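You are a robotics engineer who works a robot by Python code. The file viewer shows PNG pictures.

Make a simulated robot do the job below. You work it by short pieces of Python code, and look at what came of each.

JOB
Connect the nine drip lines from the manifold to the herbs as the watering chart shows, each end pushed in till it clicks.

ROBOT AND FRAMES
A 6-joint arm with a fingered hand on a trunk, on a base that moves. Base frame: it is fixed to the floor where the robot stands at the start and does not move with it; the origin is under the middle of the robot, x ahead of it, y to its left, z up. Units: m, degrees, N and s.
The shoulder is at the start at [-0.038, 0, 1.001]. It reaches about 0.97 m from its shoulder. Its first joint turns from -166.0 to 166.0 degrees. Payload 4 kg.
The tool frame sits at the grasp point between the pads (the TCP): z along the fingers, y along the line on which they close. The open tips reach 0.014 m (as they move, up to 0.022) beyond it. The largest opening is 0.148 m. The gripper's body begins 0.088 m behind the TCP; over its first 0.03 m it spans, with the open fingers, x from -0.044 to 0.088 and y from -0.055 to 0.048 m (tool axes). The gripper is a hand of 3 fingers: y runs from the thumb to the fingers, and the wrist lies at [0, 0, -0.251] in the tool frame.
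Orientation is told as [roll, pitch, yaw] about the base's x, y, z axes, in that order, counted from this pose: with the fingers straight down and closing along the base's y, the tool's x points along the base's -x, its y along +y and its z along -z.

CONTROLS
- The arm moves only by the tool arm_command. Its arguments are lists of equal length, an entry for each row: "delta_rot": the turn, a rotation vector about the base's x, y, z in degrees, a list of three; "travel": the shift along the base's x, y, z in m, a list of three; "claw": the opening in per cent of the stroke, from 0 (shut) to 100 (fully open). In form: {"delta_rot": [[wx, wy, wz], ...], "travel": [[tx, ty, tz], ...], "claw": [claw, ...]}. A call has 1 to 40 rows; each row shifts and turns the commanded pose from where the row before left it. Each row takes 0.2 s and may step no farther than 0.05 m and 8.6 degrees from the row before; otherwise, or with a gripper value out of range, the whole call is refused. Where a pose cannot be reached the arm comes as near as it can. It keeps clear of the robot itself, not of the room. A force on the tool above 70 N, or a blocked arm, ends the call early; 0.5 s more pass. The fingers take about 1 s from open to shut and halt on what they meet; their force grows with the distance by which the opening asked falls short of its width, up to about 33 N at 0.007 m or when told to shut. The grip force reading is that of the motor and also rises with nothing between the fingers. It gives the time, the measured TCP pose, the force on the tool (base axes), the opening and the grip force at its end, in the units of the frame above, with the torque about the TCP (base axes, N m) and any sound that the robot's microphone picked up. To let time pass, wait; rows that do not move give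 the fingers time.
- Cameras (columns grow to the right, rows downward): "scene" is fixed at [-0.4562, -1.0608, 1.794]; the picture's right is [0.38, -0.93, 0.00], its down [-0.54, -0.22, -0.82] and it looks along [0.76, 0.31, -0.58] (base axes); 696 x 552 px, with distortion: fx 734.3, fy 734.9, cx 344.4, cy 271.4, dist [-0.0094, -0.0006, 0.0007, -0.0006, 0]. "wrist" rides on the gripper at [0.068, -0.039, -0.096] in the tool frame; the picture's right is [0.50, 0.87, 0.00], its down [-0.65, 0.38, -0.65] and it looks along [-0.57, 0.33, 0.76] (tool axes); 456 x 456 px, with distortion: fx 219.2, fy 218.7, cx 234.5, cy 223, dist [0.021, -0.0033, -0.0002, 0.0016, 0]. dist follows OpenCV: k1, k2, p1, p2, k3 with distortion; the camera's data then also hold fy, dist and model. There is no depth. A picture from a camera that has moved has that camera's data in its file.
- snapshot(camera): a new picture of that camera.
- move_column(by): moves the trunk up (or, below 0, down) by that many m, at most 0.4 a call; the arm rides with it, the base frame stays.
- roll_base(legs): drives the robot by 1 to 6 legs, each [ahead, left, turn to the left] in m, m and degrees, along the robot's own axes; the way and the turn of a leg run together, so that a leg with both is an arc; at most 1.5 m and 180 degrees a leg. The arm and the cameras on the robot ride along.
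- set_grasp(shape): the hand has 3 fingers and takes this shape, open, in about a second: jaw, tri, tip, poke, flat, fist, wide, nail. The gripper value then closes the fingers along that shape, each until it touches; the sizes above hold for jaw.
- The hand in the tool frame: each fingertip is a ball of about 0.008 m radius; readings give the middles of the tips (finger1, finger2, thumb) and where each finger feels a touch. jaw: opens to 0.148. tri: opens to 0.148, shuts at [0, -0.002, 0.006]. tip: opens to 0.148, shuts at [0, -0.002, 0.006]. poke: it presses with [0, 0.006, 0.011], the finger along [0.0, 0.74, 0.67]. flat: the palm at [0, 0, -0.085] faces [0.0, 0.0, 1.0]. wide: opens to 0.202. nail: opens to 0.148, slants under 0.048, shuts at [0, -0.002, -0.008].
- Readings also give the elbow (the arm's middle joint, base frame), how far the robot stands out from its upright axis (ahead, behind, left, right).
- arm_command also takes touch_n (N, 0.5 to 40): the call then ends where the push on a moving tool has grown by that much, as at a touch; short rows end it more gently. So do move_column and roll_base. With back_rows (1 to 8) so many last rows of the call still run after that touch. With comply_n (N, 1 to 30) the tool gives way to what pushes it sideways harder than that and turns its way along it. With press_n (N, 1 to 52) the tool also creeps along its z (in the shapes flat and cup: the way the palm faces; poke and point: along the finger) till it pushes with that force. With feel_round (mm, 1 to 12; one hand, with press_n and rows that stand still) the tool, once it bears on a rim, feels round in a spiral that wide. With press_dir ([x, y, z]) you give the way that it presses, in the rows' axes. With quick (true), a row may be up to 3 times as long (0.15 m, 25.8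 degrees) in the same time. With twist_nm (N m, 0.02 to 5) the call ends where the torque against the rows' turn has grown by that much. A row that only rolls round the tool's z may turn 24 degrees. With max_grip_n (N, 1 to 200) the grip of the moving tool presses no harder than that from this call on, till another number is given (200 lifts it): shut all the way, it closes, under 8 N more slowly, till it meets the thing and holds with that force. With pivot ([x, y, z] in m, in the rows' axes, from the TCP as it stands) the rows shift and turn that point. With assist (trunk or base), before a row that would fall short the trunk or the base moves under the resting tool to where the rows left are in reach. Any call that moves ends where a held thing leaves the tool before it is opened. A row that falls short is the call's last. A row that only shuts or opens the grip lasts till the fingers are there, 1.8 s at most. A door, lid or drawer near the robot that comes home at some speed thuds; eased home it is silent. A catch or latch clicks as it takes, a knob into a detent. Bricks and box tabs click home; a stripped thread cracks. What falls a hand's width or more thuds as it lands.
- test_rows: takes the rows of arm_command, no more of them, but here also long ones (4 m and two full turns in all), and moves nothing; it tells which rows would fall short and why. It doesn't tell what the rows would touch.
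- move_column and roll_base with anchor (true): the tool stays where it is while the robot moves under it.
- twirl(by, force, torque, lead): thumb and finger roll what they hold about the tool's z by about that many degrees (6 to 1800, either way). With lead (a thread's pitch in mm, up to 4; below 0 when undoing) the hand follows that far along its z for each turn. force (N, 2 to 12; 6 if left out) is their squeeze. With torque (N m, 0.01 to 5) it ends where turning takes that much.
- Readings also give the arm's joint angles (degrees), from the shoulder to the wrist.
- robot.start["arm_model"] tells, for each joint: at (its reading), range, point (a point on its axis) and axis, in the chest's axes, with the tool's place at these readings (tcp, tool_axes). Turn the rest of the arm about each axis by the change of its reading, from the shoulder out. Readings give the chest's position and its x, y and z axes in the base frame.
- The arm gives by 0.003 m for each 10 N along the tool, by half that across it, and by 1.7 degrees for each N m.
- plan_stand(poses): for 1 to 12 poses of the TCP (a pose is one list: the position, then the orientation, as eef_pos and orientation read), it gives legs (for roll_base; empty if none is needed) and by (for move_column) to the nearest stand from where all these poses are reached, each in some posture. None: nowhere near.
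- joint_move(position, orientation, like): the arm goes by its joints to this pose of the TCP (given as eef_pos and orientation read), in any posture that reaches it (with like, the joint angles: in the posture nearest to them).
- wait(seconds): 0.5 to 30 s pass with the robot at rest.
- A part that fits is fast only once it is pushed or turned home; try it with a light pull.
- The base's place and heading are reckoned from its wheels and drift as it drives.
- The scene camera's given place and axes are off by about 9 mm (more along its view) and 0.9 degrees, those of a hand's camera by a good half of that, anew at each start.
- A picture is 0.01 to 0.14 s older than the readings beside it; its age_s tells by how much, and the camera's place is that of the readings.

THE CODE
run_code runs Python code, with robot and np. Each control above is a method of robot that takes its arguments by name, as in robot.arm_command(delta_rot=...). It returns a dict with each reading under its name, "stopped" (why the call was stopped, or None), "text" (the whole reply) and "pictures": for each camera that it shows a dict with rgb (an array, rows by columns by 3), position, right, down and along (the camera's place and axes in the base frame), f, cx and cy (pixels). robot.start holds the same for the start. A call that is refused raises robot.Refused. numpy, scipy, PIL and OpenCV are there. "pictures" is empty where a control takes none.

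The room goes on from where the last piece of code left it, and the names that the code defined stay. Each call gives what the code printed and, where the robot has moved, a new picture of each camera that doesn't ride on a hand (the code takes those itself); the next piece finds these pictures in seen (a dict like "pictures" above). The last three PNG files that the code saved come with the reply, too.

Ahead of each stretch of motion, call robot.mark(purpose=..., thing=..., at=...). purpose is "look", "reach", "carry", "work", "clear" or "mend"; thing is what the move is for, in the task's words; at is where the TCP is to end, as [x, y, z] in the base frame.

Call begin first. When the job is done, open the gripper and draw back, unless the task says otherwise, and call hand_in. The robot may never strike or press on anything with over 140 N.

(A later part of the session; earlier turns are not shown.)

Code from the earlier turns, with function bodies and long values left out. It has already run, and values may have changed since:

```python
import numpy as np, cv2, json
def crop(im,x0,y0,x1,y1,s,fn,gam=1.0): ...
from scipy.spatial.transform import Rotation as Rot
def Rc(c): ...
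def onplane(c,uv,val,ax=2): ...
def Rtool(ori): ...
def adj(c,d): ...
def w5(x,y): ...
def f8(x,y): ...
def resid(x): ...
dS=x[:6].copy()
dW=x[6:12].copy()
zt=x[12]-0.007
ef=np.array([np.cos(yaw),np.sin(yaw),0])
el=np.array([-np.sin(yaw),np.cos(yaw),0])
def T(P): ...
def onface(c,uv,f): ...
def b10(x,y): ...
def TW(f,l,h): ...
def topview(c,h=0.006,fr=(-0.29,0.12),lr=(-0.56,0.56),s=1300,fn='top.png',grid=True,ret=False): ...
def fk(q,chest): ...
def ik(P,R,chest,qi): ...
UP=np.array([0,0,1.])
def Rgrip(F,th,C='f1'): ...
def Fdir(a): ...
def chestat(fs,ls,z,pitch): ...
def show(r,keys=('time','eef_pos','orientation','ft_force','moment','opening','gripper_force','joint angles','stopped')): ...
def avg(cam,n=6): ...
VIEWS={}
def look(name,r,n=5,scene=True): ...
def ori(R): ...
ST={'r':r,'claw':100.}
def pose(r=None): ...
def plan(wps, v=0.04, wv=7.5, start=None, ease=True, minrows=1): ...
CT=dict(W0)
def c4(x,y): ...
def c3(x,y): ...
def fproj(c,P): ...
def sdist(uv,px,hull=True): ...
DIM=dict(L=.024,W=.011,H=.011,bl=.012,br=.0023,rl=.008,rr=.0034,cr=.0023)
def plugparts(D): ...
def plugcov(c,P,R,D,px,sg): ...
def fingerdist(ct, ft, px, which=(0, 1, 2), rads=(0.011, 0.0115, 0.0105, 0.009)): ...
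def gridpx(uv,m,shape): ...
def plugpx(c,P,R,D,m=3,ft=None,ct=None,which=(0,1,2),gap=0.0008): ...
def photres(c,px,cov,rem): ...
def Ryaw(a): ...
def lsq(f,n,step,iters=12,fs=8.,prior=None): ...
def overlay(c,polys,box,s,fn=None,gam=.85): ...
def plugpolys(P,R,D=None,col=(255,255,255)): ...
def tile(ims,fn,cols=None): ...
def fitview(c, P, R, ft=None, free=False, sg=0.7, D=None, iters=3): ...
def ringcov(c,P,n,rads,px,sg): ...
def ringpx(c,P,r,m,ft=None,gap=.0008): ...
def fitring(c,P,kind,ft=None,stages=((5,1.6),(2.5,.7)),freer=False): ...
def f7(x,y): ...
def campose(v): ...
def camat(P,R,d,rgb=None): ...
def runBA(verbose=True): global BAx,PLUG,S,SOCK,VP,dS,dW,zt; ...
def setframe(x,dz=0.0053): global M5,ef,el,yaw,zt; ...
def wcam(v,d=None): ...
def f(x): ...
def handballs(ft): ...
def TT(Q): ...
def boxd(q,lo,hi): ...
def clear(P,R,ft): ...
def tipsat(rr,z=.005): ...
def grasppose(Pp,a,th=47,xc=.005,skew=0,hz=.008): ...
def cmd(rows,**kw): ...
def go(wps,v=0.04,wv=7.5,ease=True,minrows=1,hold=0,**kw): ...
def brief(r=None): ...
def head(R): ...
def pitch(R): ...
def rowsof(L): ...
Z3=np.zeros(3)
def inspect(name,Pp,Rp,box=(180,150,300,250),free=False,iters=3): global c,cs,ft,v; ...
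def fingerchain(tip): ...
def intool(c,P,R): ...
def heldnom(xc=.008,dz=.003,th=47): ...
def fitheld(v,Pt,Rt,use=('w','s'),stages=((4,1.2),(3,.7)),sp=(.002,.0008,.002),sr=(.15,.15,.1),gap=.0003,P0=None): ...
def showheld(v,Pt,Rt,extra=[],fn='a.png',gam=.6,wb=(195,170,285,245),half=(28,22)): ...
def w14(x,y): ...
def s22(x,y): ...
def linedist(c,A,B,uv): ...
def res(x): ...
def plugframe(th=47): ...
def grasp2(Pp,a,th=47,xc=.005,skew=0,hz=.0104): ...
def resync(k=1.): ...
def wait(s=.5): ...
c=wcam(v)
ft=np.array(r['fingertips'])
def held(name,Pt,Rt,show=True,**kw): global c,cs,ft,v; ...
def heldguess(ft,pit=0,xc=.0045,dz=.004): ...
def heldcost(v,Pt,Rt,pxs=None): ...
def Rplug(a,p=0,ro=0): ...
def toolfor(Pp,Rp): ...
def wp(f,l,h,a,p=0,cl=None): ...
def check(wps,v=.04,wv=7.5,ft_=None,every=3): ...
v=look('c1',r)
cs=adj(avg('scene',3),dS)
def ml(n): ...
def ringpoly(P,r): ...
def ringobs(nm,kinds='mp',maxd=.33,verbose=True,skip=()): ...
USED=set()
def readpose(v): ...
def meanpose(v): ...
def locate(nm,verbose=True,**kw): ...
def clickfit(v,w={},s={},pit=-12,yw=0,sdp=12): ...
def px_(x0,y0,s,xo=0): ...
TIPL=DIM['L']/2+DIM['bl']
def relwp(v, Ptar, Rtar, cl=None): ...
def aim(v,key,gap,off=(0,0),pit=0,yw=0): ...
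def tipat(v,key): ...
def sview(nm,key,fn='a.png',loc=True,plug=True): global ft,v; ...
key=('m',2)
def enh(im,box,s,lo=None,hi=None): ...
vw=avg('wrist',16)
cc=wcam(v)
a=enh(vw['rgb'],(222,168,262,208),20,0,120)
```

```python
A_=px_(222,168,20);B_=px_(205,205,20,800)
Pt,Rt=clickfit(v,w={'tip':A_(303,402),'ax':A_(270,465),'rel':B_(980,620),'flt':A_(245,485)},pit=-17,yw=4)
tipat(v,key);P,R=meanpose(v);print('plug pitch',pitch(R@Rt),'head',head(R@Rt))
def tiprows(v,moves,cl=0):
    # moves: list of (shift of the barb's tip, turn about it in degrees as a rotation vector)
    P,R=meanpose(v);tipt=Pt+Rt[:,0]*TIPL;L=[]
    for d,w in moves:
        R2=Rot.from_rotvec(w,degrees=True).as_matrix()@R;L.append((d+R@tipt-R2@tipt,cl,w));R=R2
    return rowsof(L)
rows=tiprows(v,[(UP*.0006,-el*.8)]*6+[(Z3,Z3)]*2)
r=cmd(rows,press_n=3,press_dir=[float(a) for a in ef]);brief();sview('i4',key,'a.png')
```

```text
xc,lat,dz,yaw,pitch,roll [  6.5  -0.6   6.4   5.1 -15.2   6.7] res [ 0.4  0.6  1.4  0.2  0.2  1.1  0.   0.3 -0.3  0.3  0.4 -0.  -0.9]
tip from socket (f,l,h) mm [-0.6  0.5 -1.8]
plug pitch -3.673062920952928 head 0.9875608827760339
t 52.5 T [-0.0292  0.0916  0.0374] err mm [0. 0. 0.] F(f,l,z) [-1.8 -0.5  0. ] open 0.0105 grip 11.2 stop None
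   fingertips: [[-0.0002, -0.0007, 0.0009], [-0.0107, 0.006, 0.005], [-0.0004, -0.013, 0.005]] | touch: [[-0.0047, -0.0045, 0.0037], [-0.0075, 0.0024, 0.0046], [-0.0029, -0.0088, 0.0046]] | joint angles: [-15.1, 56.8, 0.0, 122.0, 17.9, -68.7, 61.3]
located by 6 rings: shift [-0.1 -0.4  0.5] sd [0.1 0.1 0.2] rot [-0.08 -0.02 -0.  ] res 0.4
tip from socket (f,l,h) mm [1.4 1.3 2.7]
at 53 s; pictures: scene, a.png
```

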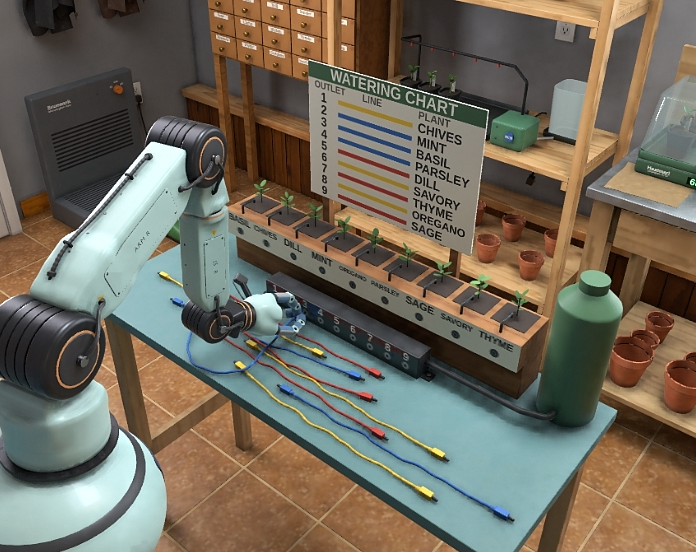

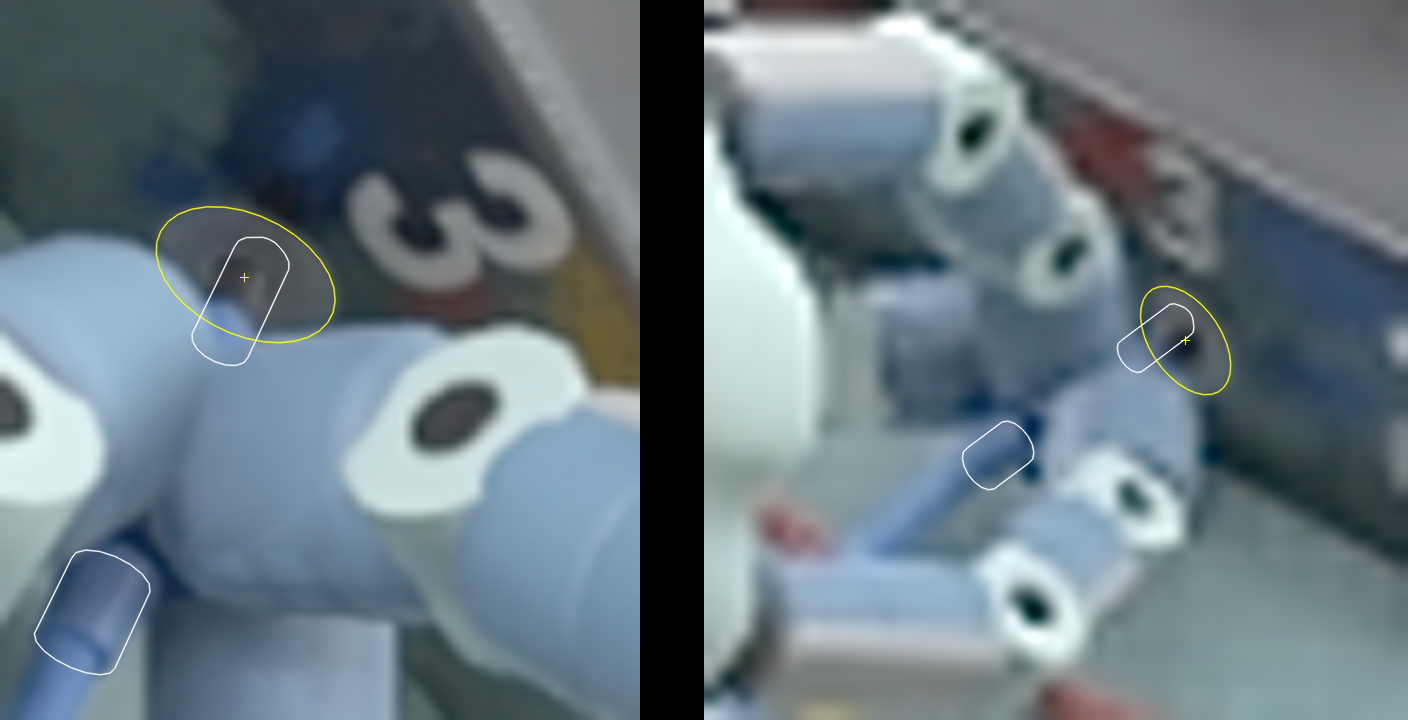

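```python
prev=enh(avg('wrist',10)['rgb'],(218,172,258,212),16,0,120)
r=cmd(rowsof([(ef*.001-el*.0006-UP*.0008,0),(ef*.0015-el*.0003-UP*.0006,0)]+[(ef*.0018,0)]*8),touch_n=12);brief();sview('i5',key,'a.png')
tile([prev,enh(v['w']['rgb'],(218,172,258,212),16,0,160)],'b.png')
```

```text
t 55.5 T [-0.0179  0.0908  0.0361] err mm [0. 0. 0.] F(f,l,z) [-5.3 -0.2  1.8] open 0.0112 grip 12.0 stop stopped in row 10: the force on the tool changed by as much as was asked; the commanded pose now lies on the row's line, as far along as the tool got
   fingertips: [[-0.0002, -0.0007, 0.0009], [-0.0107, 0.006, 0.005], [0.0001, -0.0136, 0.0036]] | touch: [[-0.0047, -0.0031, 0.005], [-0.0078, 0.0012, 0.0051], [-0.0017, -0.0086, 0.0055]] | joint angles: [-14.6, 57.0, 0.0, 120.2, 17.6, -66.8, 60.6] | heard: snap | stopped in row 10: the force on the tool changed by as much as was asked; the commanded pose now lies on the row's line, as far along as the tool got
located by 6 rings: shift [-1.1  0.  -0.1] sd [0.1 0.1 0.2] rot [-0.1   0.02 -0.03] res 0.6
tip from socket (f,l,h) mm [11.2  0.6  0.5]
at 56 s; pictures: scene, a.png, b.png
```

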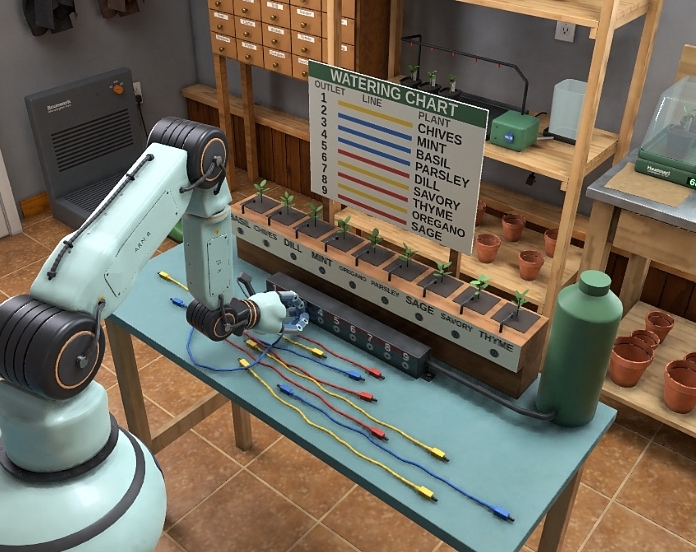

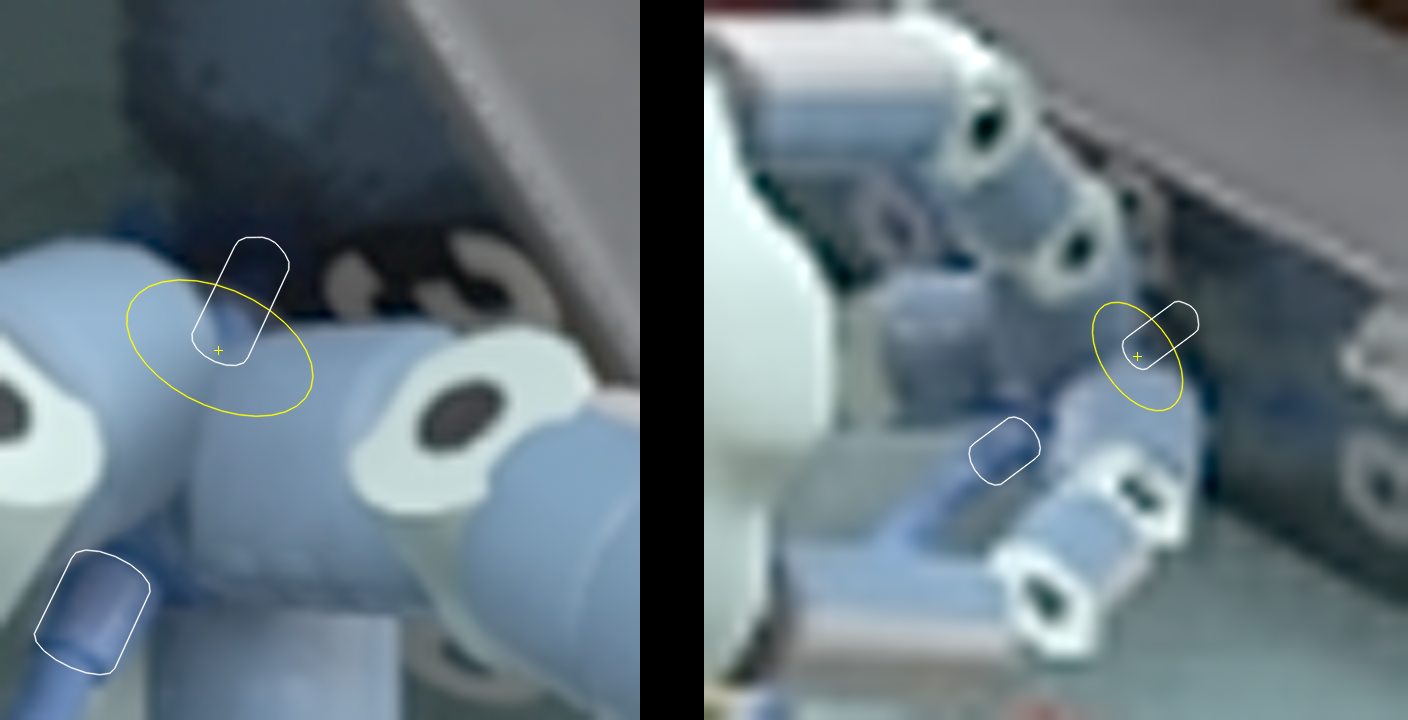

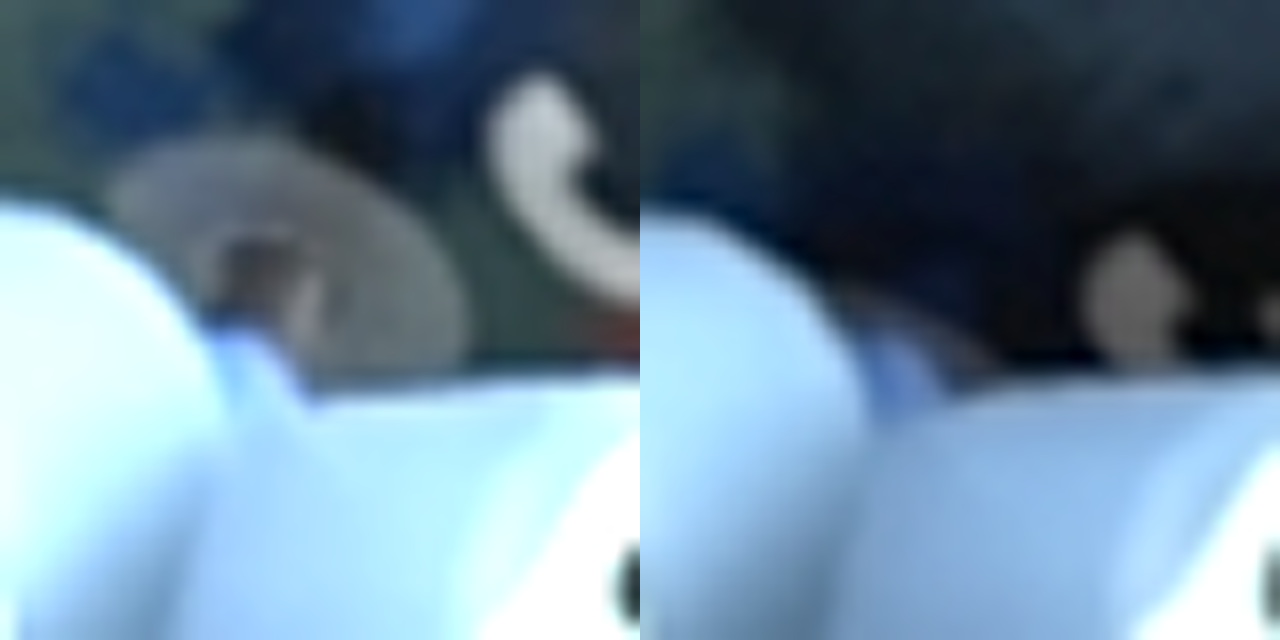

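```python
USED.add(key);DONE=[('m3','blue')]
def release(up=.07,back=.03,side=0,R2=None):
    Pc,Rc_=ST['cmd']
    r=cmd(rowsof([(-ef*.0015,21),(Z3,21)]))
    Pc,Rc_=ST['cmd'];return go([(Pc-ef*.008+UP*.02,None,21),(Pc-ef*back+UP*up+el*side,R2,21)],v=.03)
robot.mark(purpose='clear',thing='blue drip line',at=list(ST['cmd'][0]-ef*.04+UP*.11))
r=release(.11,.04,0,Rplug(0)@plugframe(47).T);brief()
v=look('r1',r);topview(adj(v['s'],dS));crop(v['w']['rgb'],0,0,456,456,2,'w.png',0.8)
```

```text
t 58.1 T [-0.0593  0.0908  0.1448] err mm [ 0.1 -0.1 -1.3] F(f,l,z) [ 0.4  0.  -0.5] open 0.0307 grip 0.1 stop None
   fingertips: [[0.0212, 0.0118, 0.0059], [-0.0197, 0.0121, 0.006], [-0.0001, -0.023, 0.0061]] | joint angles: [-12.3, 29.1, 0.0, 131.0, 13.9, -33.7, 60.0]
at 58 s; pictures: scene, top.png, w.png
```

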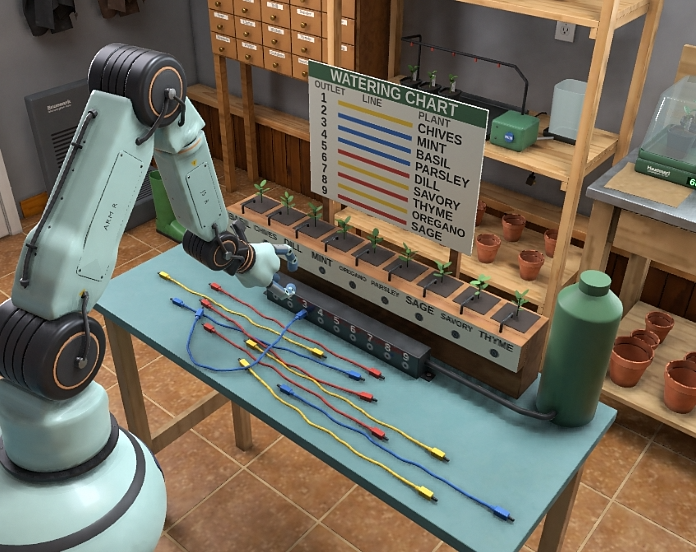

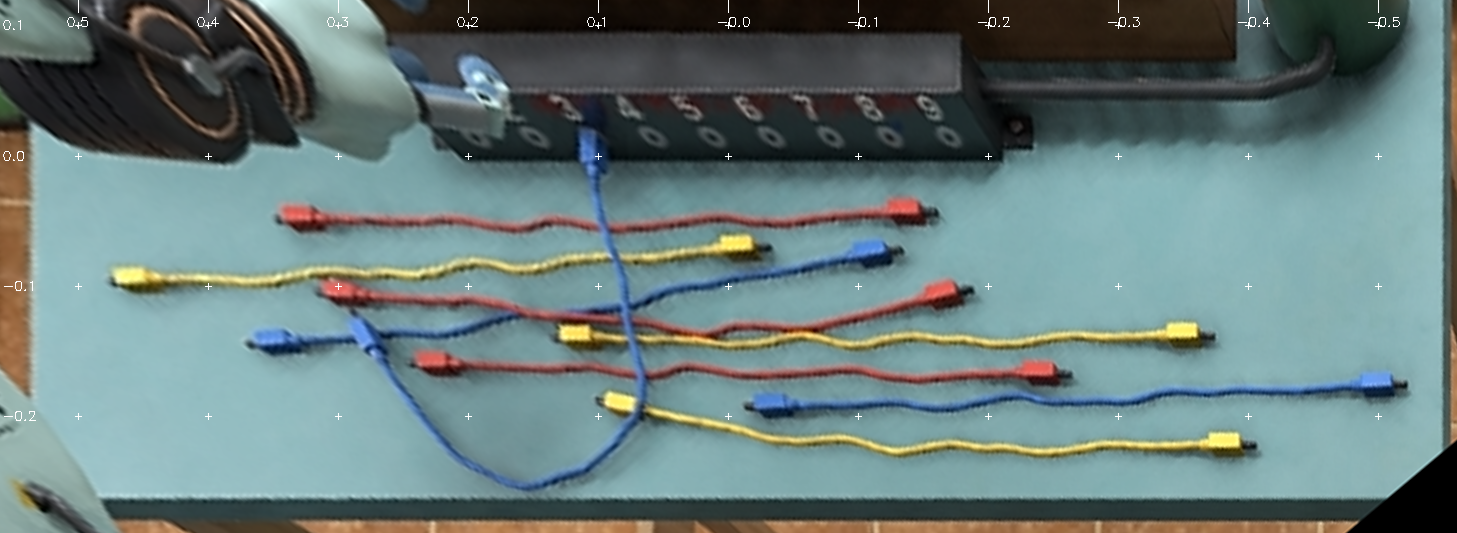

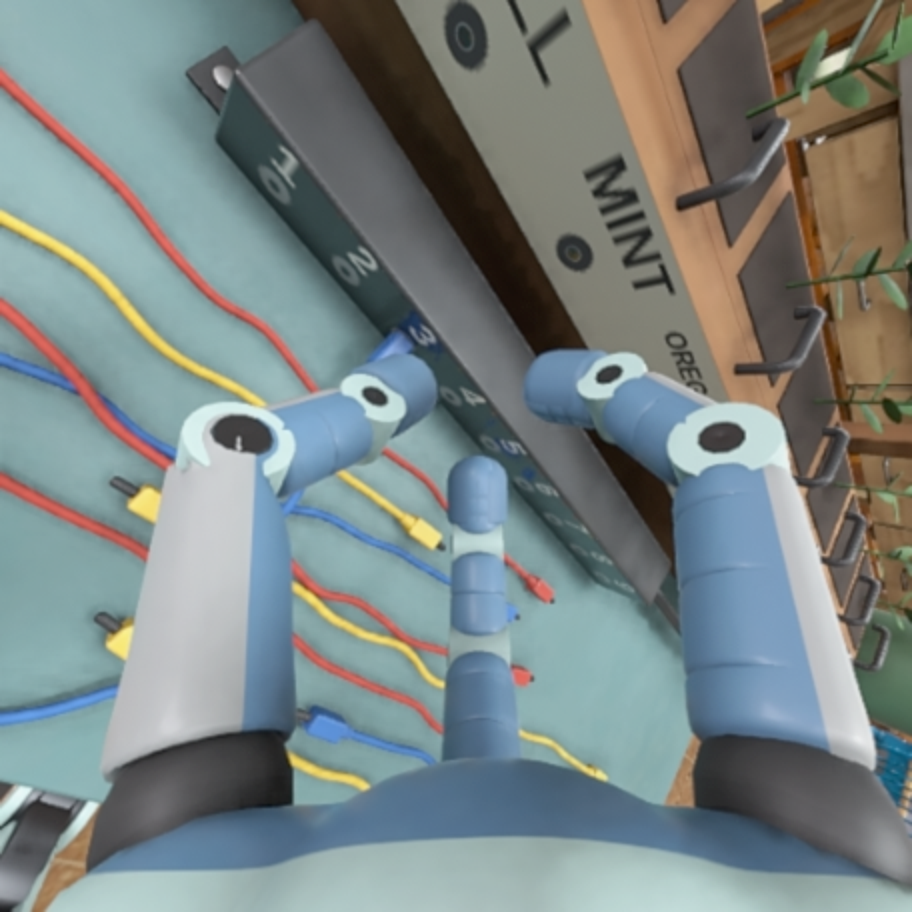

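```python
def findplug(c,P,a,ft=None,das=(0,-10,10),hz=.0053,pit=0):
    best=None;P=np.array(P,float);P[2]=zt+hz
    for da in das:
        Pa,Ra,e=fitview(c,P,Rplug(a+da,pit),ft)
        px=plugpx(c,Pa,Ra,DIM,3,ft,adj(CT,dW));cov,rem=plugcov(c,Pa,Ra,DIM,px,.7);e=float(np.sqrt(np.mean(photres(c,px,cov,rem)**2)))
        if best is None or e<best[2]: best=(Pa,Ra,e)
    Pa,Ra,e=best;Pa=onplane(c,fproj(c,Pa)[0],zt+hz);return Pa,head(Ra),e
THG=50
def hover(Pp,a,via=[],hz=.02,skew=0,thing='',xc=.0055,dry=False,th=None,cl=21):
    Pg,Rg=grasp2(Pp,a,th or THG,xc,skew);wps=via+[(Pg+UP*(hz+.035)-Fdir(a)*.004,Rg,cl),(Pg+UP*hz,Rg,cl)]
    check(wps,ft_=tipsat(.0235));print('at grasp',clear(Pg,Rg,tipsat(.02)))
    if dry: return
    robot.mark(purpose='reach',thing=thing,at=list(Pg));r=go(wps);brief()
def seeplug(nm,Pp,a,hz=.0053,pit=0,fn='a.png'):
    global v,ft,c,cs
    v=look(nm,ST['r']);ft=np.array(ST['r']['fingertips']);c=wcam(v);cs=adj(v['s'],dS)
    P2,a2,e=findplug(c,Pp,a,ft,hz=hz,pit=pit);print('plug',T(P2),'head %.1f e %.1f'%(a2,e),'shift',((T(P2)-T(Pp))*1e3).round(1))
    u=fproj(cs,P2)[0].astype(int);pol=plugpolys(P2,Rplug(a2,pit))
    tile([overlay(c,pol,(150,130,310,280),4),overlay(cs,pol[:1],(u[0]-45,u[1]-50,u[0]+45,u[1]+25),8)],fn);return P2,a2
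cs=adj(v['s'],dS)
Pp,a,e=findplug(cs,TW(-.1066,-.1647,0),-76);print(T(Pp),a,e)
hover(Pp,a,thing='red drip line')
Pp,a=seeplug('p1',Pp,a)
```

```text
[-0.1069 -0.1656  0.0053] -76.92792566114979 9.943368455225936
rows 13 min [-13.  29.   0. 112.  18. -49.  45.] max [ -3.  50.   0. 132.  90. -34.  59.] step 10.1 ikerr 0.0000 {'table': (17.5, 'f22', 13)}
at grasp {'table': (np.float64(-0.9), 'f22')}
t 61.1 T [-0.1113 -0.1592  0.0406] err mm [-0.5  2.2  0.3] F(f,l,z) [-0.8 -0.4 -0.8] open 0.0307 grip 0.1 stop None
   fingertips: [[0.0212, 0.0118, 0.0059], [-0.0197, 0.0121, 0.006], [-0.0001, -0.023, 0.0061]] | joint angles: [-2.7, 50.4, 0.0, 112.3, 86.6, -48.9, 51.2]
plug [-0.1075 -0.1656  0.0053] head -76.3 e 6.3 shift [-0.6  0.1  0. ]
at 61 s; pictures: scene, a.png
```

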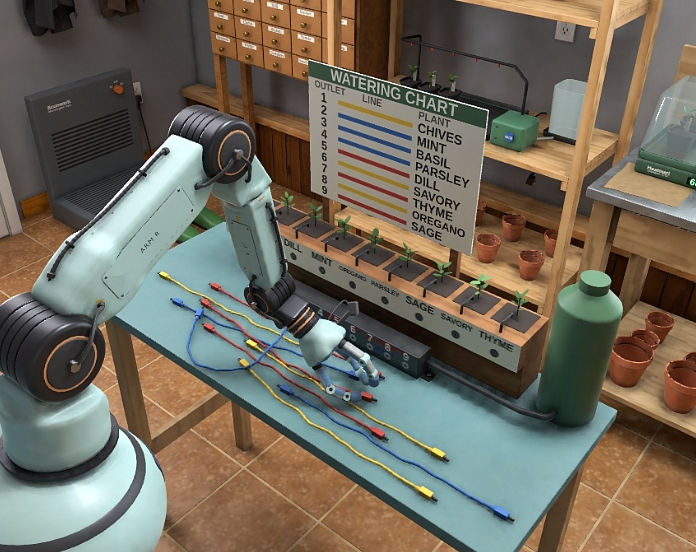

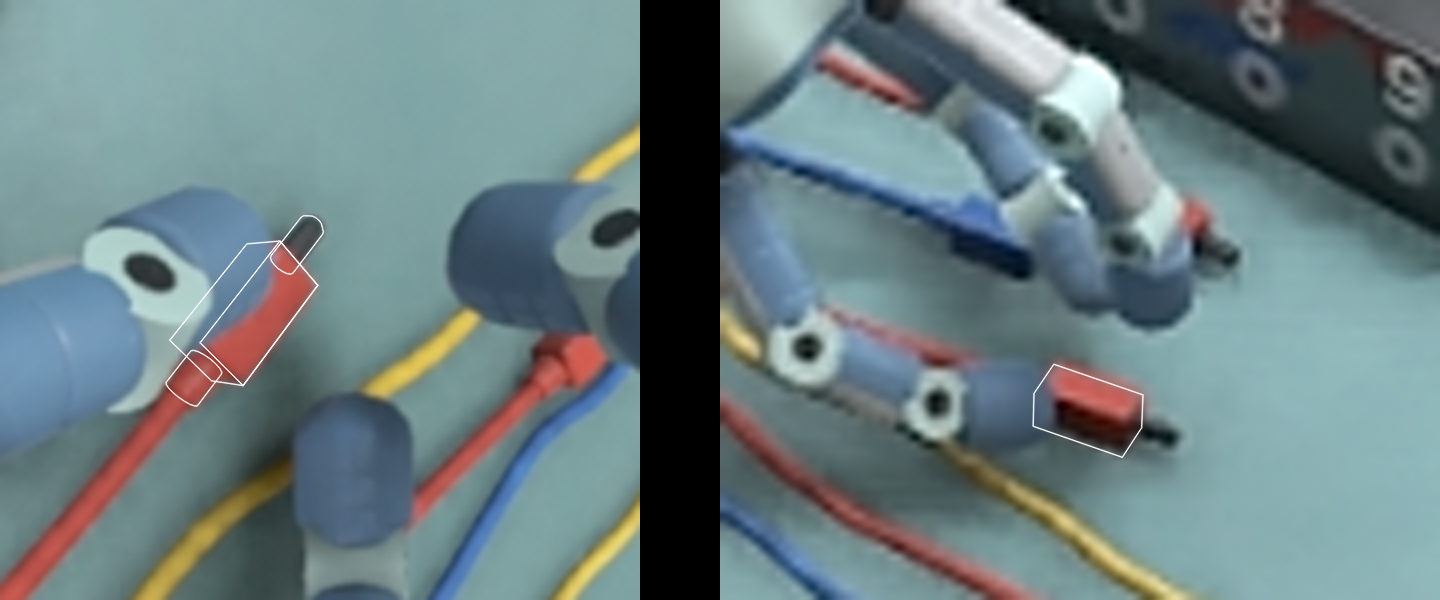

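```python
def descend(Pp,a,skew=0,xc=.0055,th=None,hz=.0104,lat=0):
    Pg,Rg=grasp2(np.array(Pp)+Fdir(a+90)*lat,a,th or THG,xc,skew,hz);w=relwp(v,Pg,Rg)
    r=go([(w[0]+UP*.012,w[1],None),(w[0]+UP*.0005,w[1],None)],v=.005,wv=3,ease=False,touch_n=1.5);brief()
    P,R=pose(r);print('tip heights',(TT(P+np.array(r['fingertips'])@R.T)[:,2]*1e3).round(1));return r
def shut(N=9,dz=.003):
    r=cmd(rowsof([(-UP*dz*.5,18.8),(-UP*dz*.5,18.8),(Z3,0),(Z3,0),(Z3,0),(Z3,0)]),max_grip_n=N);brief();return r
r=descend(Pp,a)
r=shut(9,.003 if r['stopped'] else .001)
v=look('p2',r);P,R=meanpose(v)
Pt,Rt=held('p2',R.T@(Pp+UP*.001-P),R.T@Rplug(a,-3),sp=(.002,.0015,.002))
```

```text
t 62.6 T [-0.11   -0.1627  0.0252] err mm [0. 0. 0.] F(f,l,z) [-0.8 -1.3  1.2] open 0.0306 grip 0.1 stop stopped in row 4: the force on the tool changed by as much as was asked; the commanded pose now lies on the row's line, as far along as the tool got
   fingertips: [[0.0212, 0.0118, 0.0059], [-0.0197, 0.0121, 0.006], [-0.0001, -0.023, 0.0061]] | joint angles: [-2.4, 52.5, 0.0, 111.6, 84.2, -48.7, 53.0] | stopped in row 4: the force on the tool changed by as much as was asked; the commanded pose now lies on the row's line, as far along as the tool got
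tip heights [40.  11.3 14.1]
t 65.0 T [-0.1106 -0.1615  0.0235] err mm [-0.2  1.3  1.3] F(f,l,z) [-0.1 -0.4  0.2] open 0.0067 grip 6.9 stop None
   fingertips: [[0.0001, 0.0, 0.004], [-0.0099, 0.0065, 0.0051], [0.0002, -0.0134, 0.0047]] | touch: [-, [-0.008, 0.0019, 0.0061], [-0.0032, -0.0088, 0.0061]] | joint angles: [-2.4, 52.9, 0.0, 111.3, 84.0, -48.7, 53.2]
fit e 11.3 [-0.1727 -0.0111] in hand [ 6.  -1.8 -8.1] rpy [-5.5  6.2 -1.5] tips [ -2.4  -1.6  15.   -4.5 -11.2   8.2  -6.   10.8  11.5]
held at [-0.1084 -0.1662  0.0063] head -78.3 pitch -3.0 roll -5.4
at 65 s; pictures: scene, a.png
```

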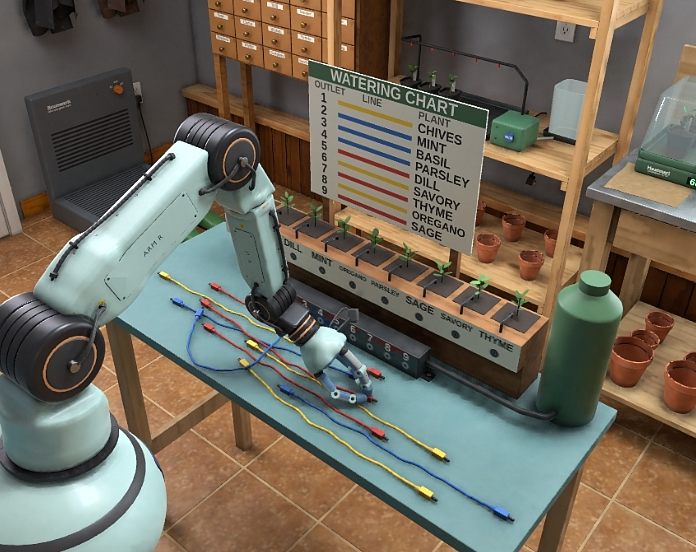

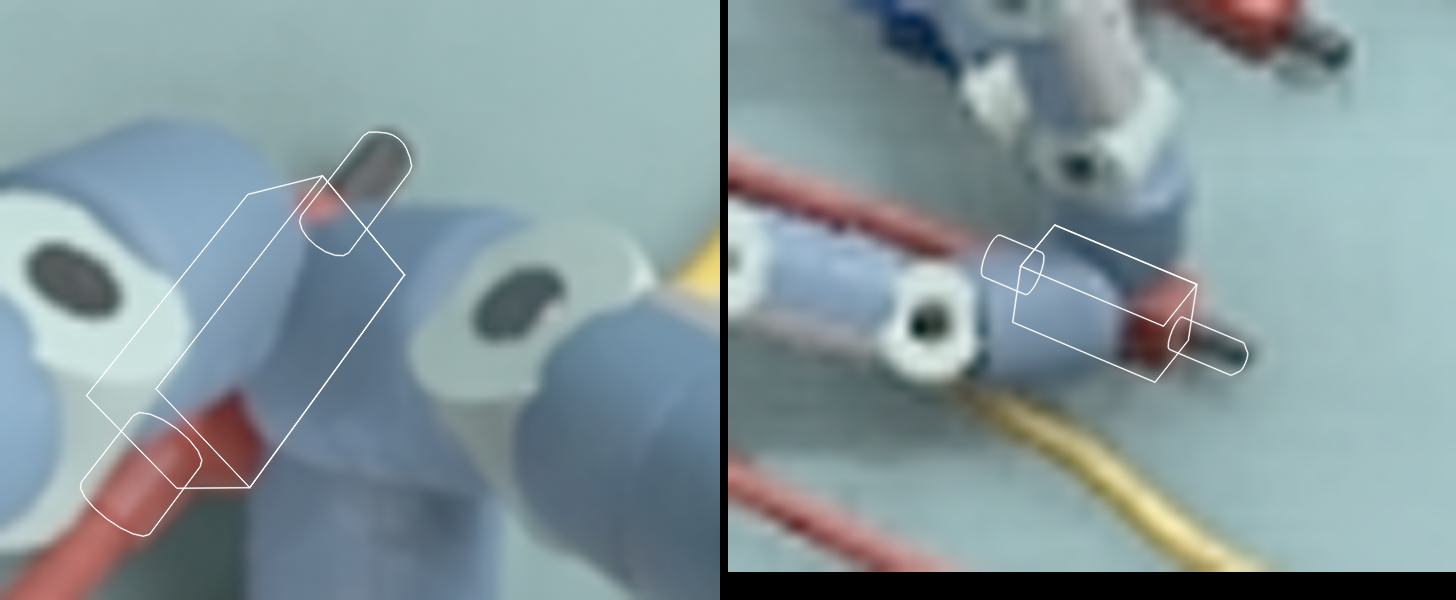

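```python
TH19=np.array([0,-.0193,.0055]);F219=np.array([-.016,.0095,.0052]);AB19=(TH19+F219)/2
HZ=.0094
robot.mark(purpose='mend',thing='red drip line',at=list(grasp2(Pp,a,THG,.0055,0,HZ)[0]))
r=cmd(rowsof([(Z3,21),(Z3,21)]));brief()
Pp,a=seeplug('p3',Pp,a,fn='b.png')
def pinch(Pp,a,skew=0,xc=.0055,th=None,hz=None,lat=0,N=10,direct=False):
    Pg,Rg=grasp2(np.array(Pp)+Fdir(a+90)*lat,a,th or THG,xc,skew,hz or HZ);w=relwp(v,Pg,Rg)
    wps=([] if direct else [(w[0]+UP*.012,w[1],None)])+[(w[0]+UP*.0035,w[1],None)]
    rows=plan(wps,.007,3,start=ST['cmd'],ease=False)
    for d,cl in((-UP*.002,18.8),(-UP*.0015,18.8),(Z3,18.8),(Z3,0),(Z3,0),(Z3,0)):
        rows['travel'].append([float(q) for q in d]);rows['delta_rot'].append([0,0,0]);rows['claw'].append(cl)
    r=cmd(rows,max_grip_n=N);brief();return r
r=pinch(Pp,a,direct=True)
v=look('p4',r);P,R=meanpose(v);print('tip heights',(TT(P+np.array(r['fingertips'])@R.T)[:,2]*1e3).round(1))
Pt,Rt=held('p4',R.T@(Pp+UP*.001-P),R.T@Rplug(a,-5),sp=(.002,.0015,.002))
```

```text
t 66.6 T [-0.1094 -0.1617  0.0244] err mm [0.8 0.8 2.2] F(f,l,z) [ 1.  -0.3  2.2] open 0.0317 grip 0.0 stop None
   fingertips: [[0.0215, 0.0123, 0.0055], [-0.0187, 0.0116, 0.0056], [0.001, -0.0242, 0.0063]] | joint angles: [-2.4, 52.8, 0.0, 111.3, 84.2, -48.7, 53.0]
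plug [-0.1086 -0.1664  0.0053] head -77.2 e 9.6 shift [-1.1 -0.8  0. ]
t 70.1 T [-0.1113 -0.1605  0.0202] err mm [0.3 2.  2.5] F(f,l,z) [-0.2 -0.7  6.2] open 0.0122 grip 5.0 stop None
   fingertips: [[0.0049, 0.0028, 0.0066], [-0.0111, 0.0069, 0.0043], [0.0, -0.0159, 0.0051]] | touch: [[0.001, 0.0033, 0.0134], [-0.0065, 0.0017, 0.0044], [-0.003, -0.0103, 0.0034]] | joint angles: [-2.7, 53.7, 0.0, 109.2, 88.9, -49.3, 46.0]
tip heights [20.2 12.5 10.9]
fit e 8.7 [-0.0683  0.2976] in hand [ 7.5 -0.2 -3.8] rpy [-3.7  8.3 -4.3] tips [  1.7  -0.9  14.3  -6.  -12.4   5.   -8.4  12.8   5. ]
held at [-0.1095 -0.1669  0.0061] head -81.6 pitch -5.0 roll -4.0
at 70 s; pictures: scene, b.png, a.png
```

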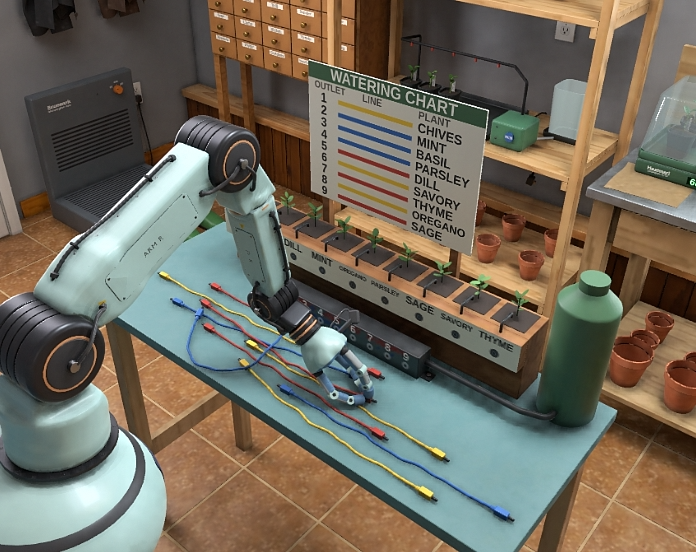

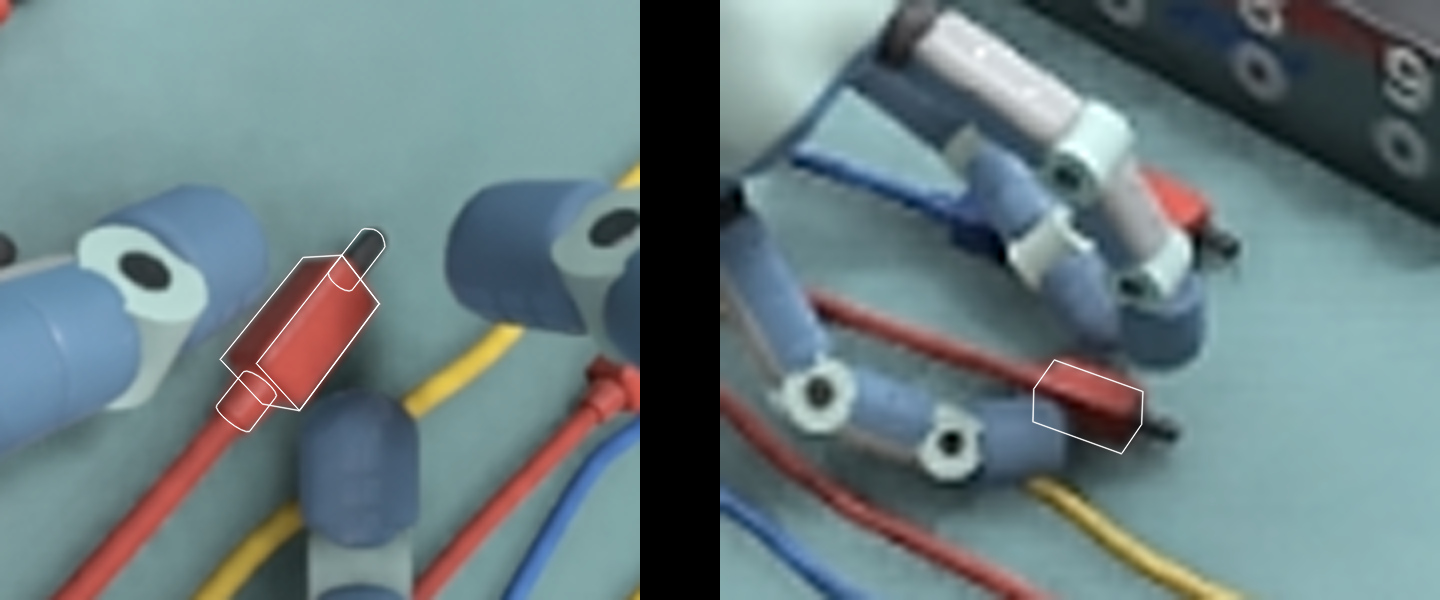

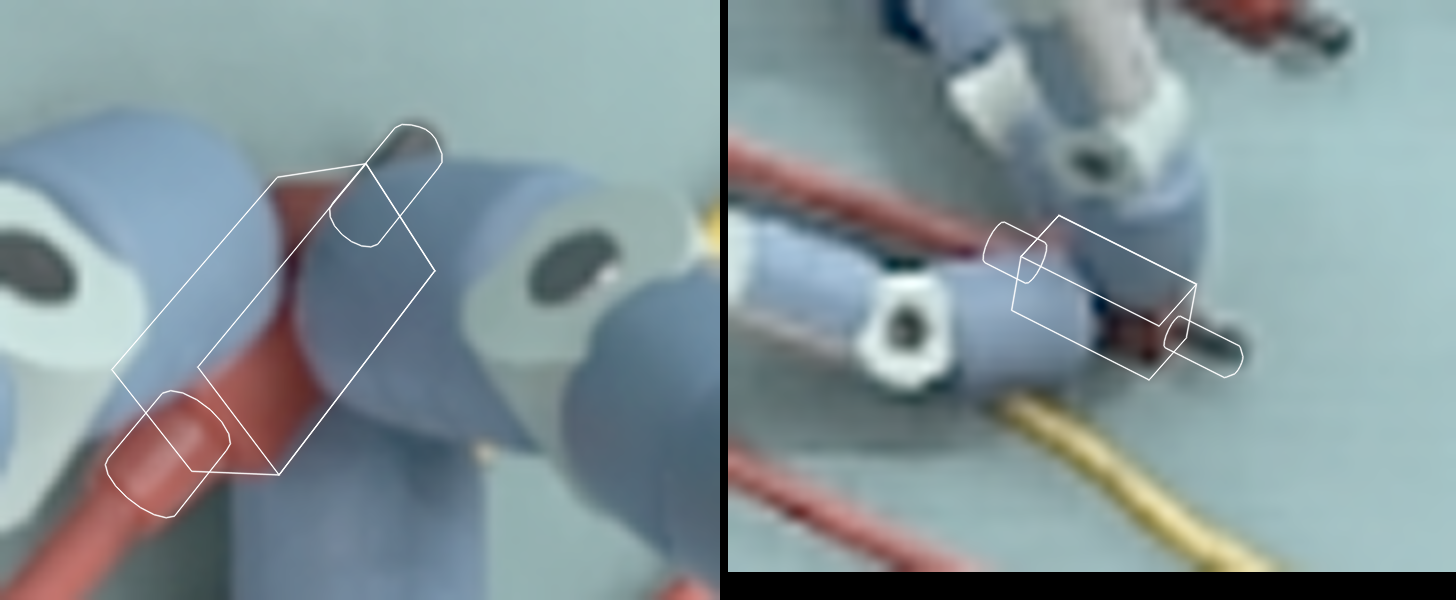

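```python
def pl_(n): return float(T(SOCK[('p',n)])[1])
PORT=dict(BASIL=0,CHIVES=1,DILL=2,MINT=3,OREGANO=4,PARSLEY=5,SAGE=6,SAVORY=7,THYME=8)
FP,_,HP=T(SOCK[('p',4)])
Pc,Rc_=ST['cmd']
robot.mark(purpose='carry',thing='red drip line to THYME',at=list(SOCK[('p',8)]-ef*.045))
r=go([(Pc+UP*.012,None,0),(Pc+UP*.04-el*.04,None,0)],v=.025);brief()
Pt,Rt=held('p5',*heldguess(r['fingertips'],-14,.005,.005),sp=(.002,.001,.002),sr=(.1,.3,.1))
```

```text
t 71.2 T [-0.1113 -0.1707  0.042 ] err mm [0. 0. 0.] F(f,l,z) [1.1 0.1 0.9] open 0.0041 grip 0.0 stop stopped in row 4: the held thing left the tool; the commanded pose is now the measured one
   fingertips: [[0.0037, 0.0017, 0.0061], [-0.0095, 0.006, 0.0058], [0.0002, -0.012, 0.0054]] | joint angles: [-1.3, 50.3, 0.0, 110.9, 89.2, -48.6, 43.6] | stopped in row 4: the held thing left the tool; the commanded pose is now the measured one
fit e 8.7 [-0.0898 -0.1426] in hand [ 7.8 -2.1 -1.4] rpy [-5.5 20.1 -7.8] tips [-2.2  1.  10.9 -4.5 -9.   1.5 -8.2 11.   2.9]
held at [-0.1119 -0.1777  0.0306] head -86.2 pitch -16.7 roll -6.6
at 71 s; pictures: scene, a.png
```

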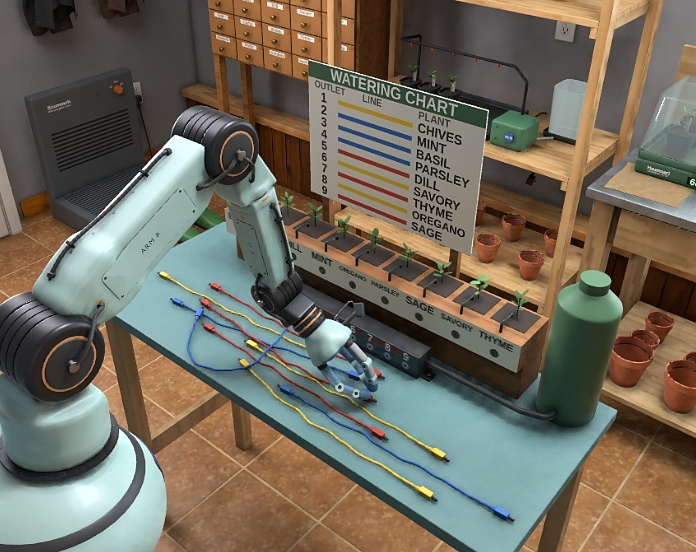

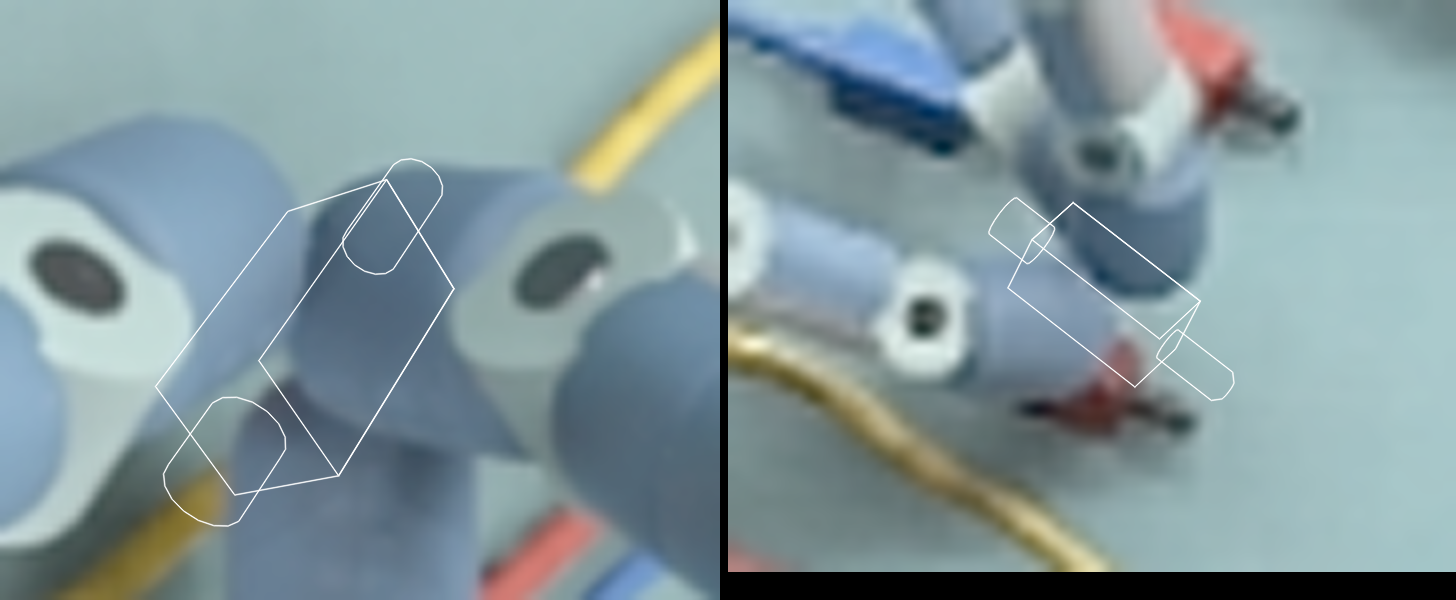

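```python
Pg,Rg=grasp2(Pp,a,THG,.0055,0,HZ)
robot.mark(purpose='mend',thing='red drip line',at=list(Pg))
r=go([(Pg+UP*.018,Rg,21)],v=.008,hold=1);brief()
Pp,a=seeplug('p6',Pp-el*.002,a)
```

```text
t 72.3 T [-0.1095 -0.1638  0.0381] err mm [-0.  -2.2  0.1] F(f,l,z) [-1.1 -0.5 -0.9] open 0.0284 grip 0.0 stop None
   fingertips: [[0.0198, 0.0126, 0.0051], [-0.0198, 0.0108, 0.0059], [0.0001, -0.0229, 0.006]] | joint angles: [-2.4, 51.0, 0.0, 110.2, 90.1, -48.9, 43.7]
plug [-0.1087 -0.1657  0.0053] head -78.7 e 7.9 shift [-0.1  2.7  0. ]
at 72 s; pictures: scene, a.png
```

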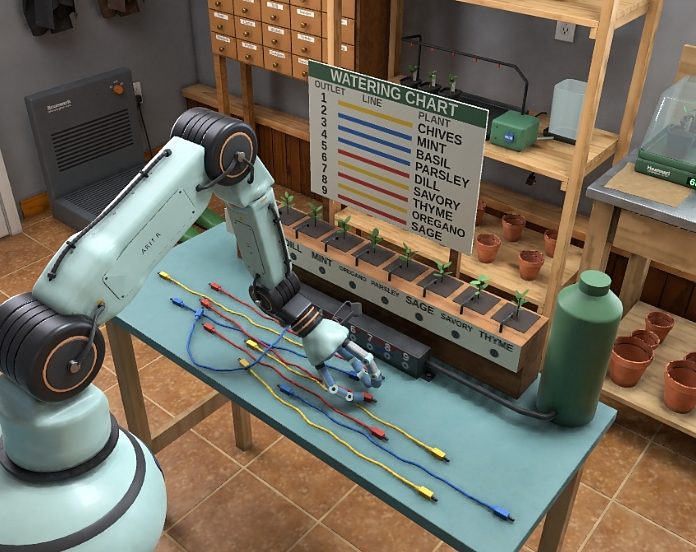

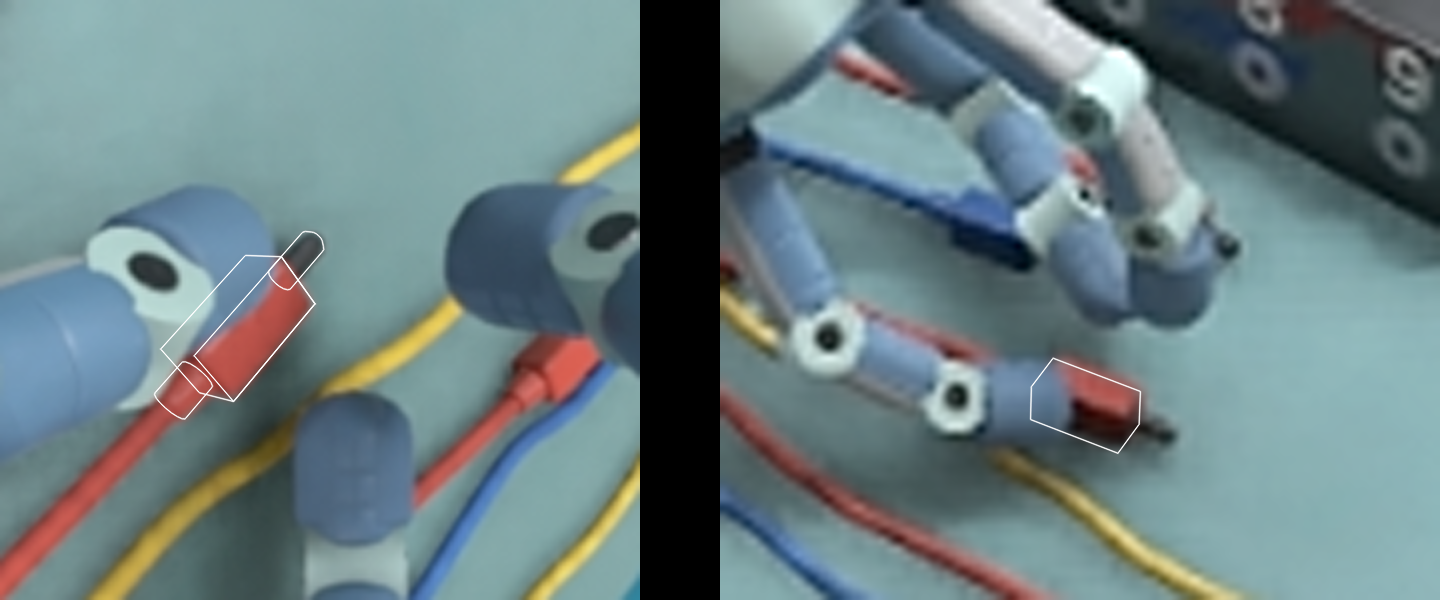

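```python
A_=px_(150,130,4);Rp=Rplug(a)
for u in((455,308),(400,347),(330,385),(290,432),(250,462),(180,520)): print(((onplane(c,A_(*u),zt+.0023)-Pp)@Rp*1e3).round(1))
c0_=wcam(VIEWS['p1'])
for u in((465,320),(420,355),(370,390),(285,468),(220,520)): print('before',((onplane(c0_,A_(*u),zt+.0023)-Pp)@Rp*1e3).round(1))
for nm in('p2','p3','p4'):
    P,R=meanpose(VIEWS[nm]);print(nm,((P+np.array(VIEWS[nm]['r']['fingertips'])@R.T-Pp)@Rp*1e3).round(1).ravel())
```

```text
[ 44.2 -39.3  -3. ]
[ 26.8 -33.7  -3. ]
[  8.5 -25.5  -3. ]
[ -4.2 -24.9  -3. ]
[-14. -22.  -3.]
[-30.4 -18.   -3. ]
before [ 40.4 -42.3  -3. ]
before [ 25.6 -37.9  -3. ]
before [ 11.1 -32.8  -3. ]
before [-13.4 -27.5  -3. ]
before [-29.1 -23.   -3. ]
p2 [ -1.1   0.   16.2  -3.4 -10.2  10.4  -5.   12.   11.7]
p3 [ 16.3  -0.5  34.7  -5.8 -18.1   6.1  -6.7  22.7   8.5]
p4 [  3.9  -1.   14.9  -5.1 -12.7   7.2  -6.3  12.6   5.6]
at 72 s; pictures: none, as the robot has not moved
```

```python
def tipsrel(Pp,a):
    P,R=meanpose(v);q=(P+np.array(v['r']['fingertips'])@R.T-Pp)@Rplug(a)*1e3;print('tips rel plug',q.round(1).tolist());return q
Pg,Rg=grasp2(Pp+Fdir(a+90)*.001,a,THG,.006,0,HZ);w=relwp(v,Pg,Rg)
r=go([(w[0]+UP*.009,w[1],17.5)],v=.005,minrows=2,hold=3,max_grip_n=7.5);brief()
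Pp,a=seeplug('p7',Pp,a);tipsrel(Pp,a)
```

```text
t 73.8 T [-0.108  -0.1619  0.0293] err mm [ 1.  -2.9  0.3] F(f,l,z) [-0.3  0.3  0.4] open 0.0268 grip 0.0 stop None
   fingertips: [[0.0192, 0.0115, 0.006], [-0.0185, 0.0111, 0.0066], [-0.0001, -0.0209, 0.0045]] | joint angles: [-2.7, 52.6, 0.0, 108.8, 91.2, -49.4, 44.7]
plug [-0.1082 -0.1653  0.0053] head -78.4 e 9.5 shift [0.5 0.4 0. ]
tips rel plug [[15.3, -0.4, 36.9], [-5.4, -18.1, 10.9], [-6.8, 18.8, 13.1]]
at 74 s; pictures: scene, a.png
```

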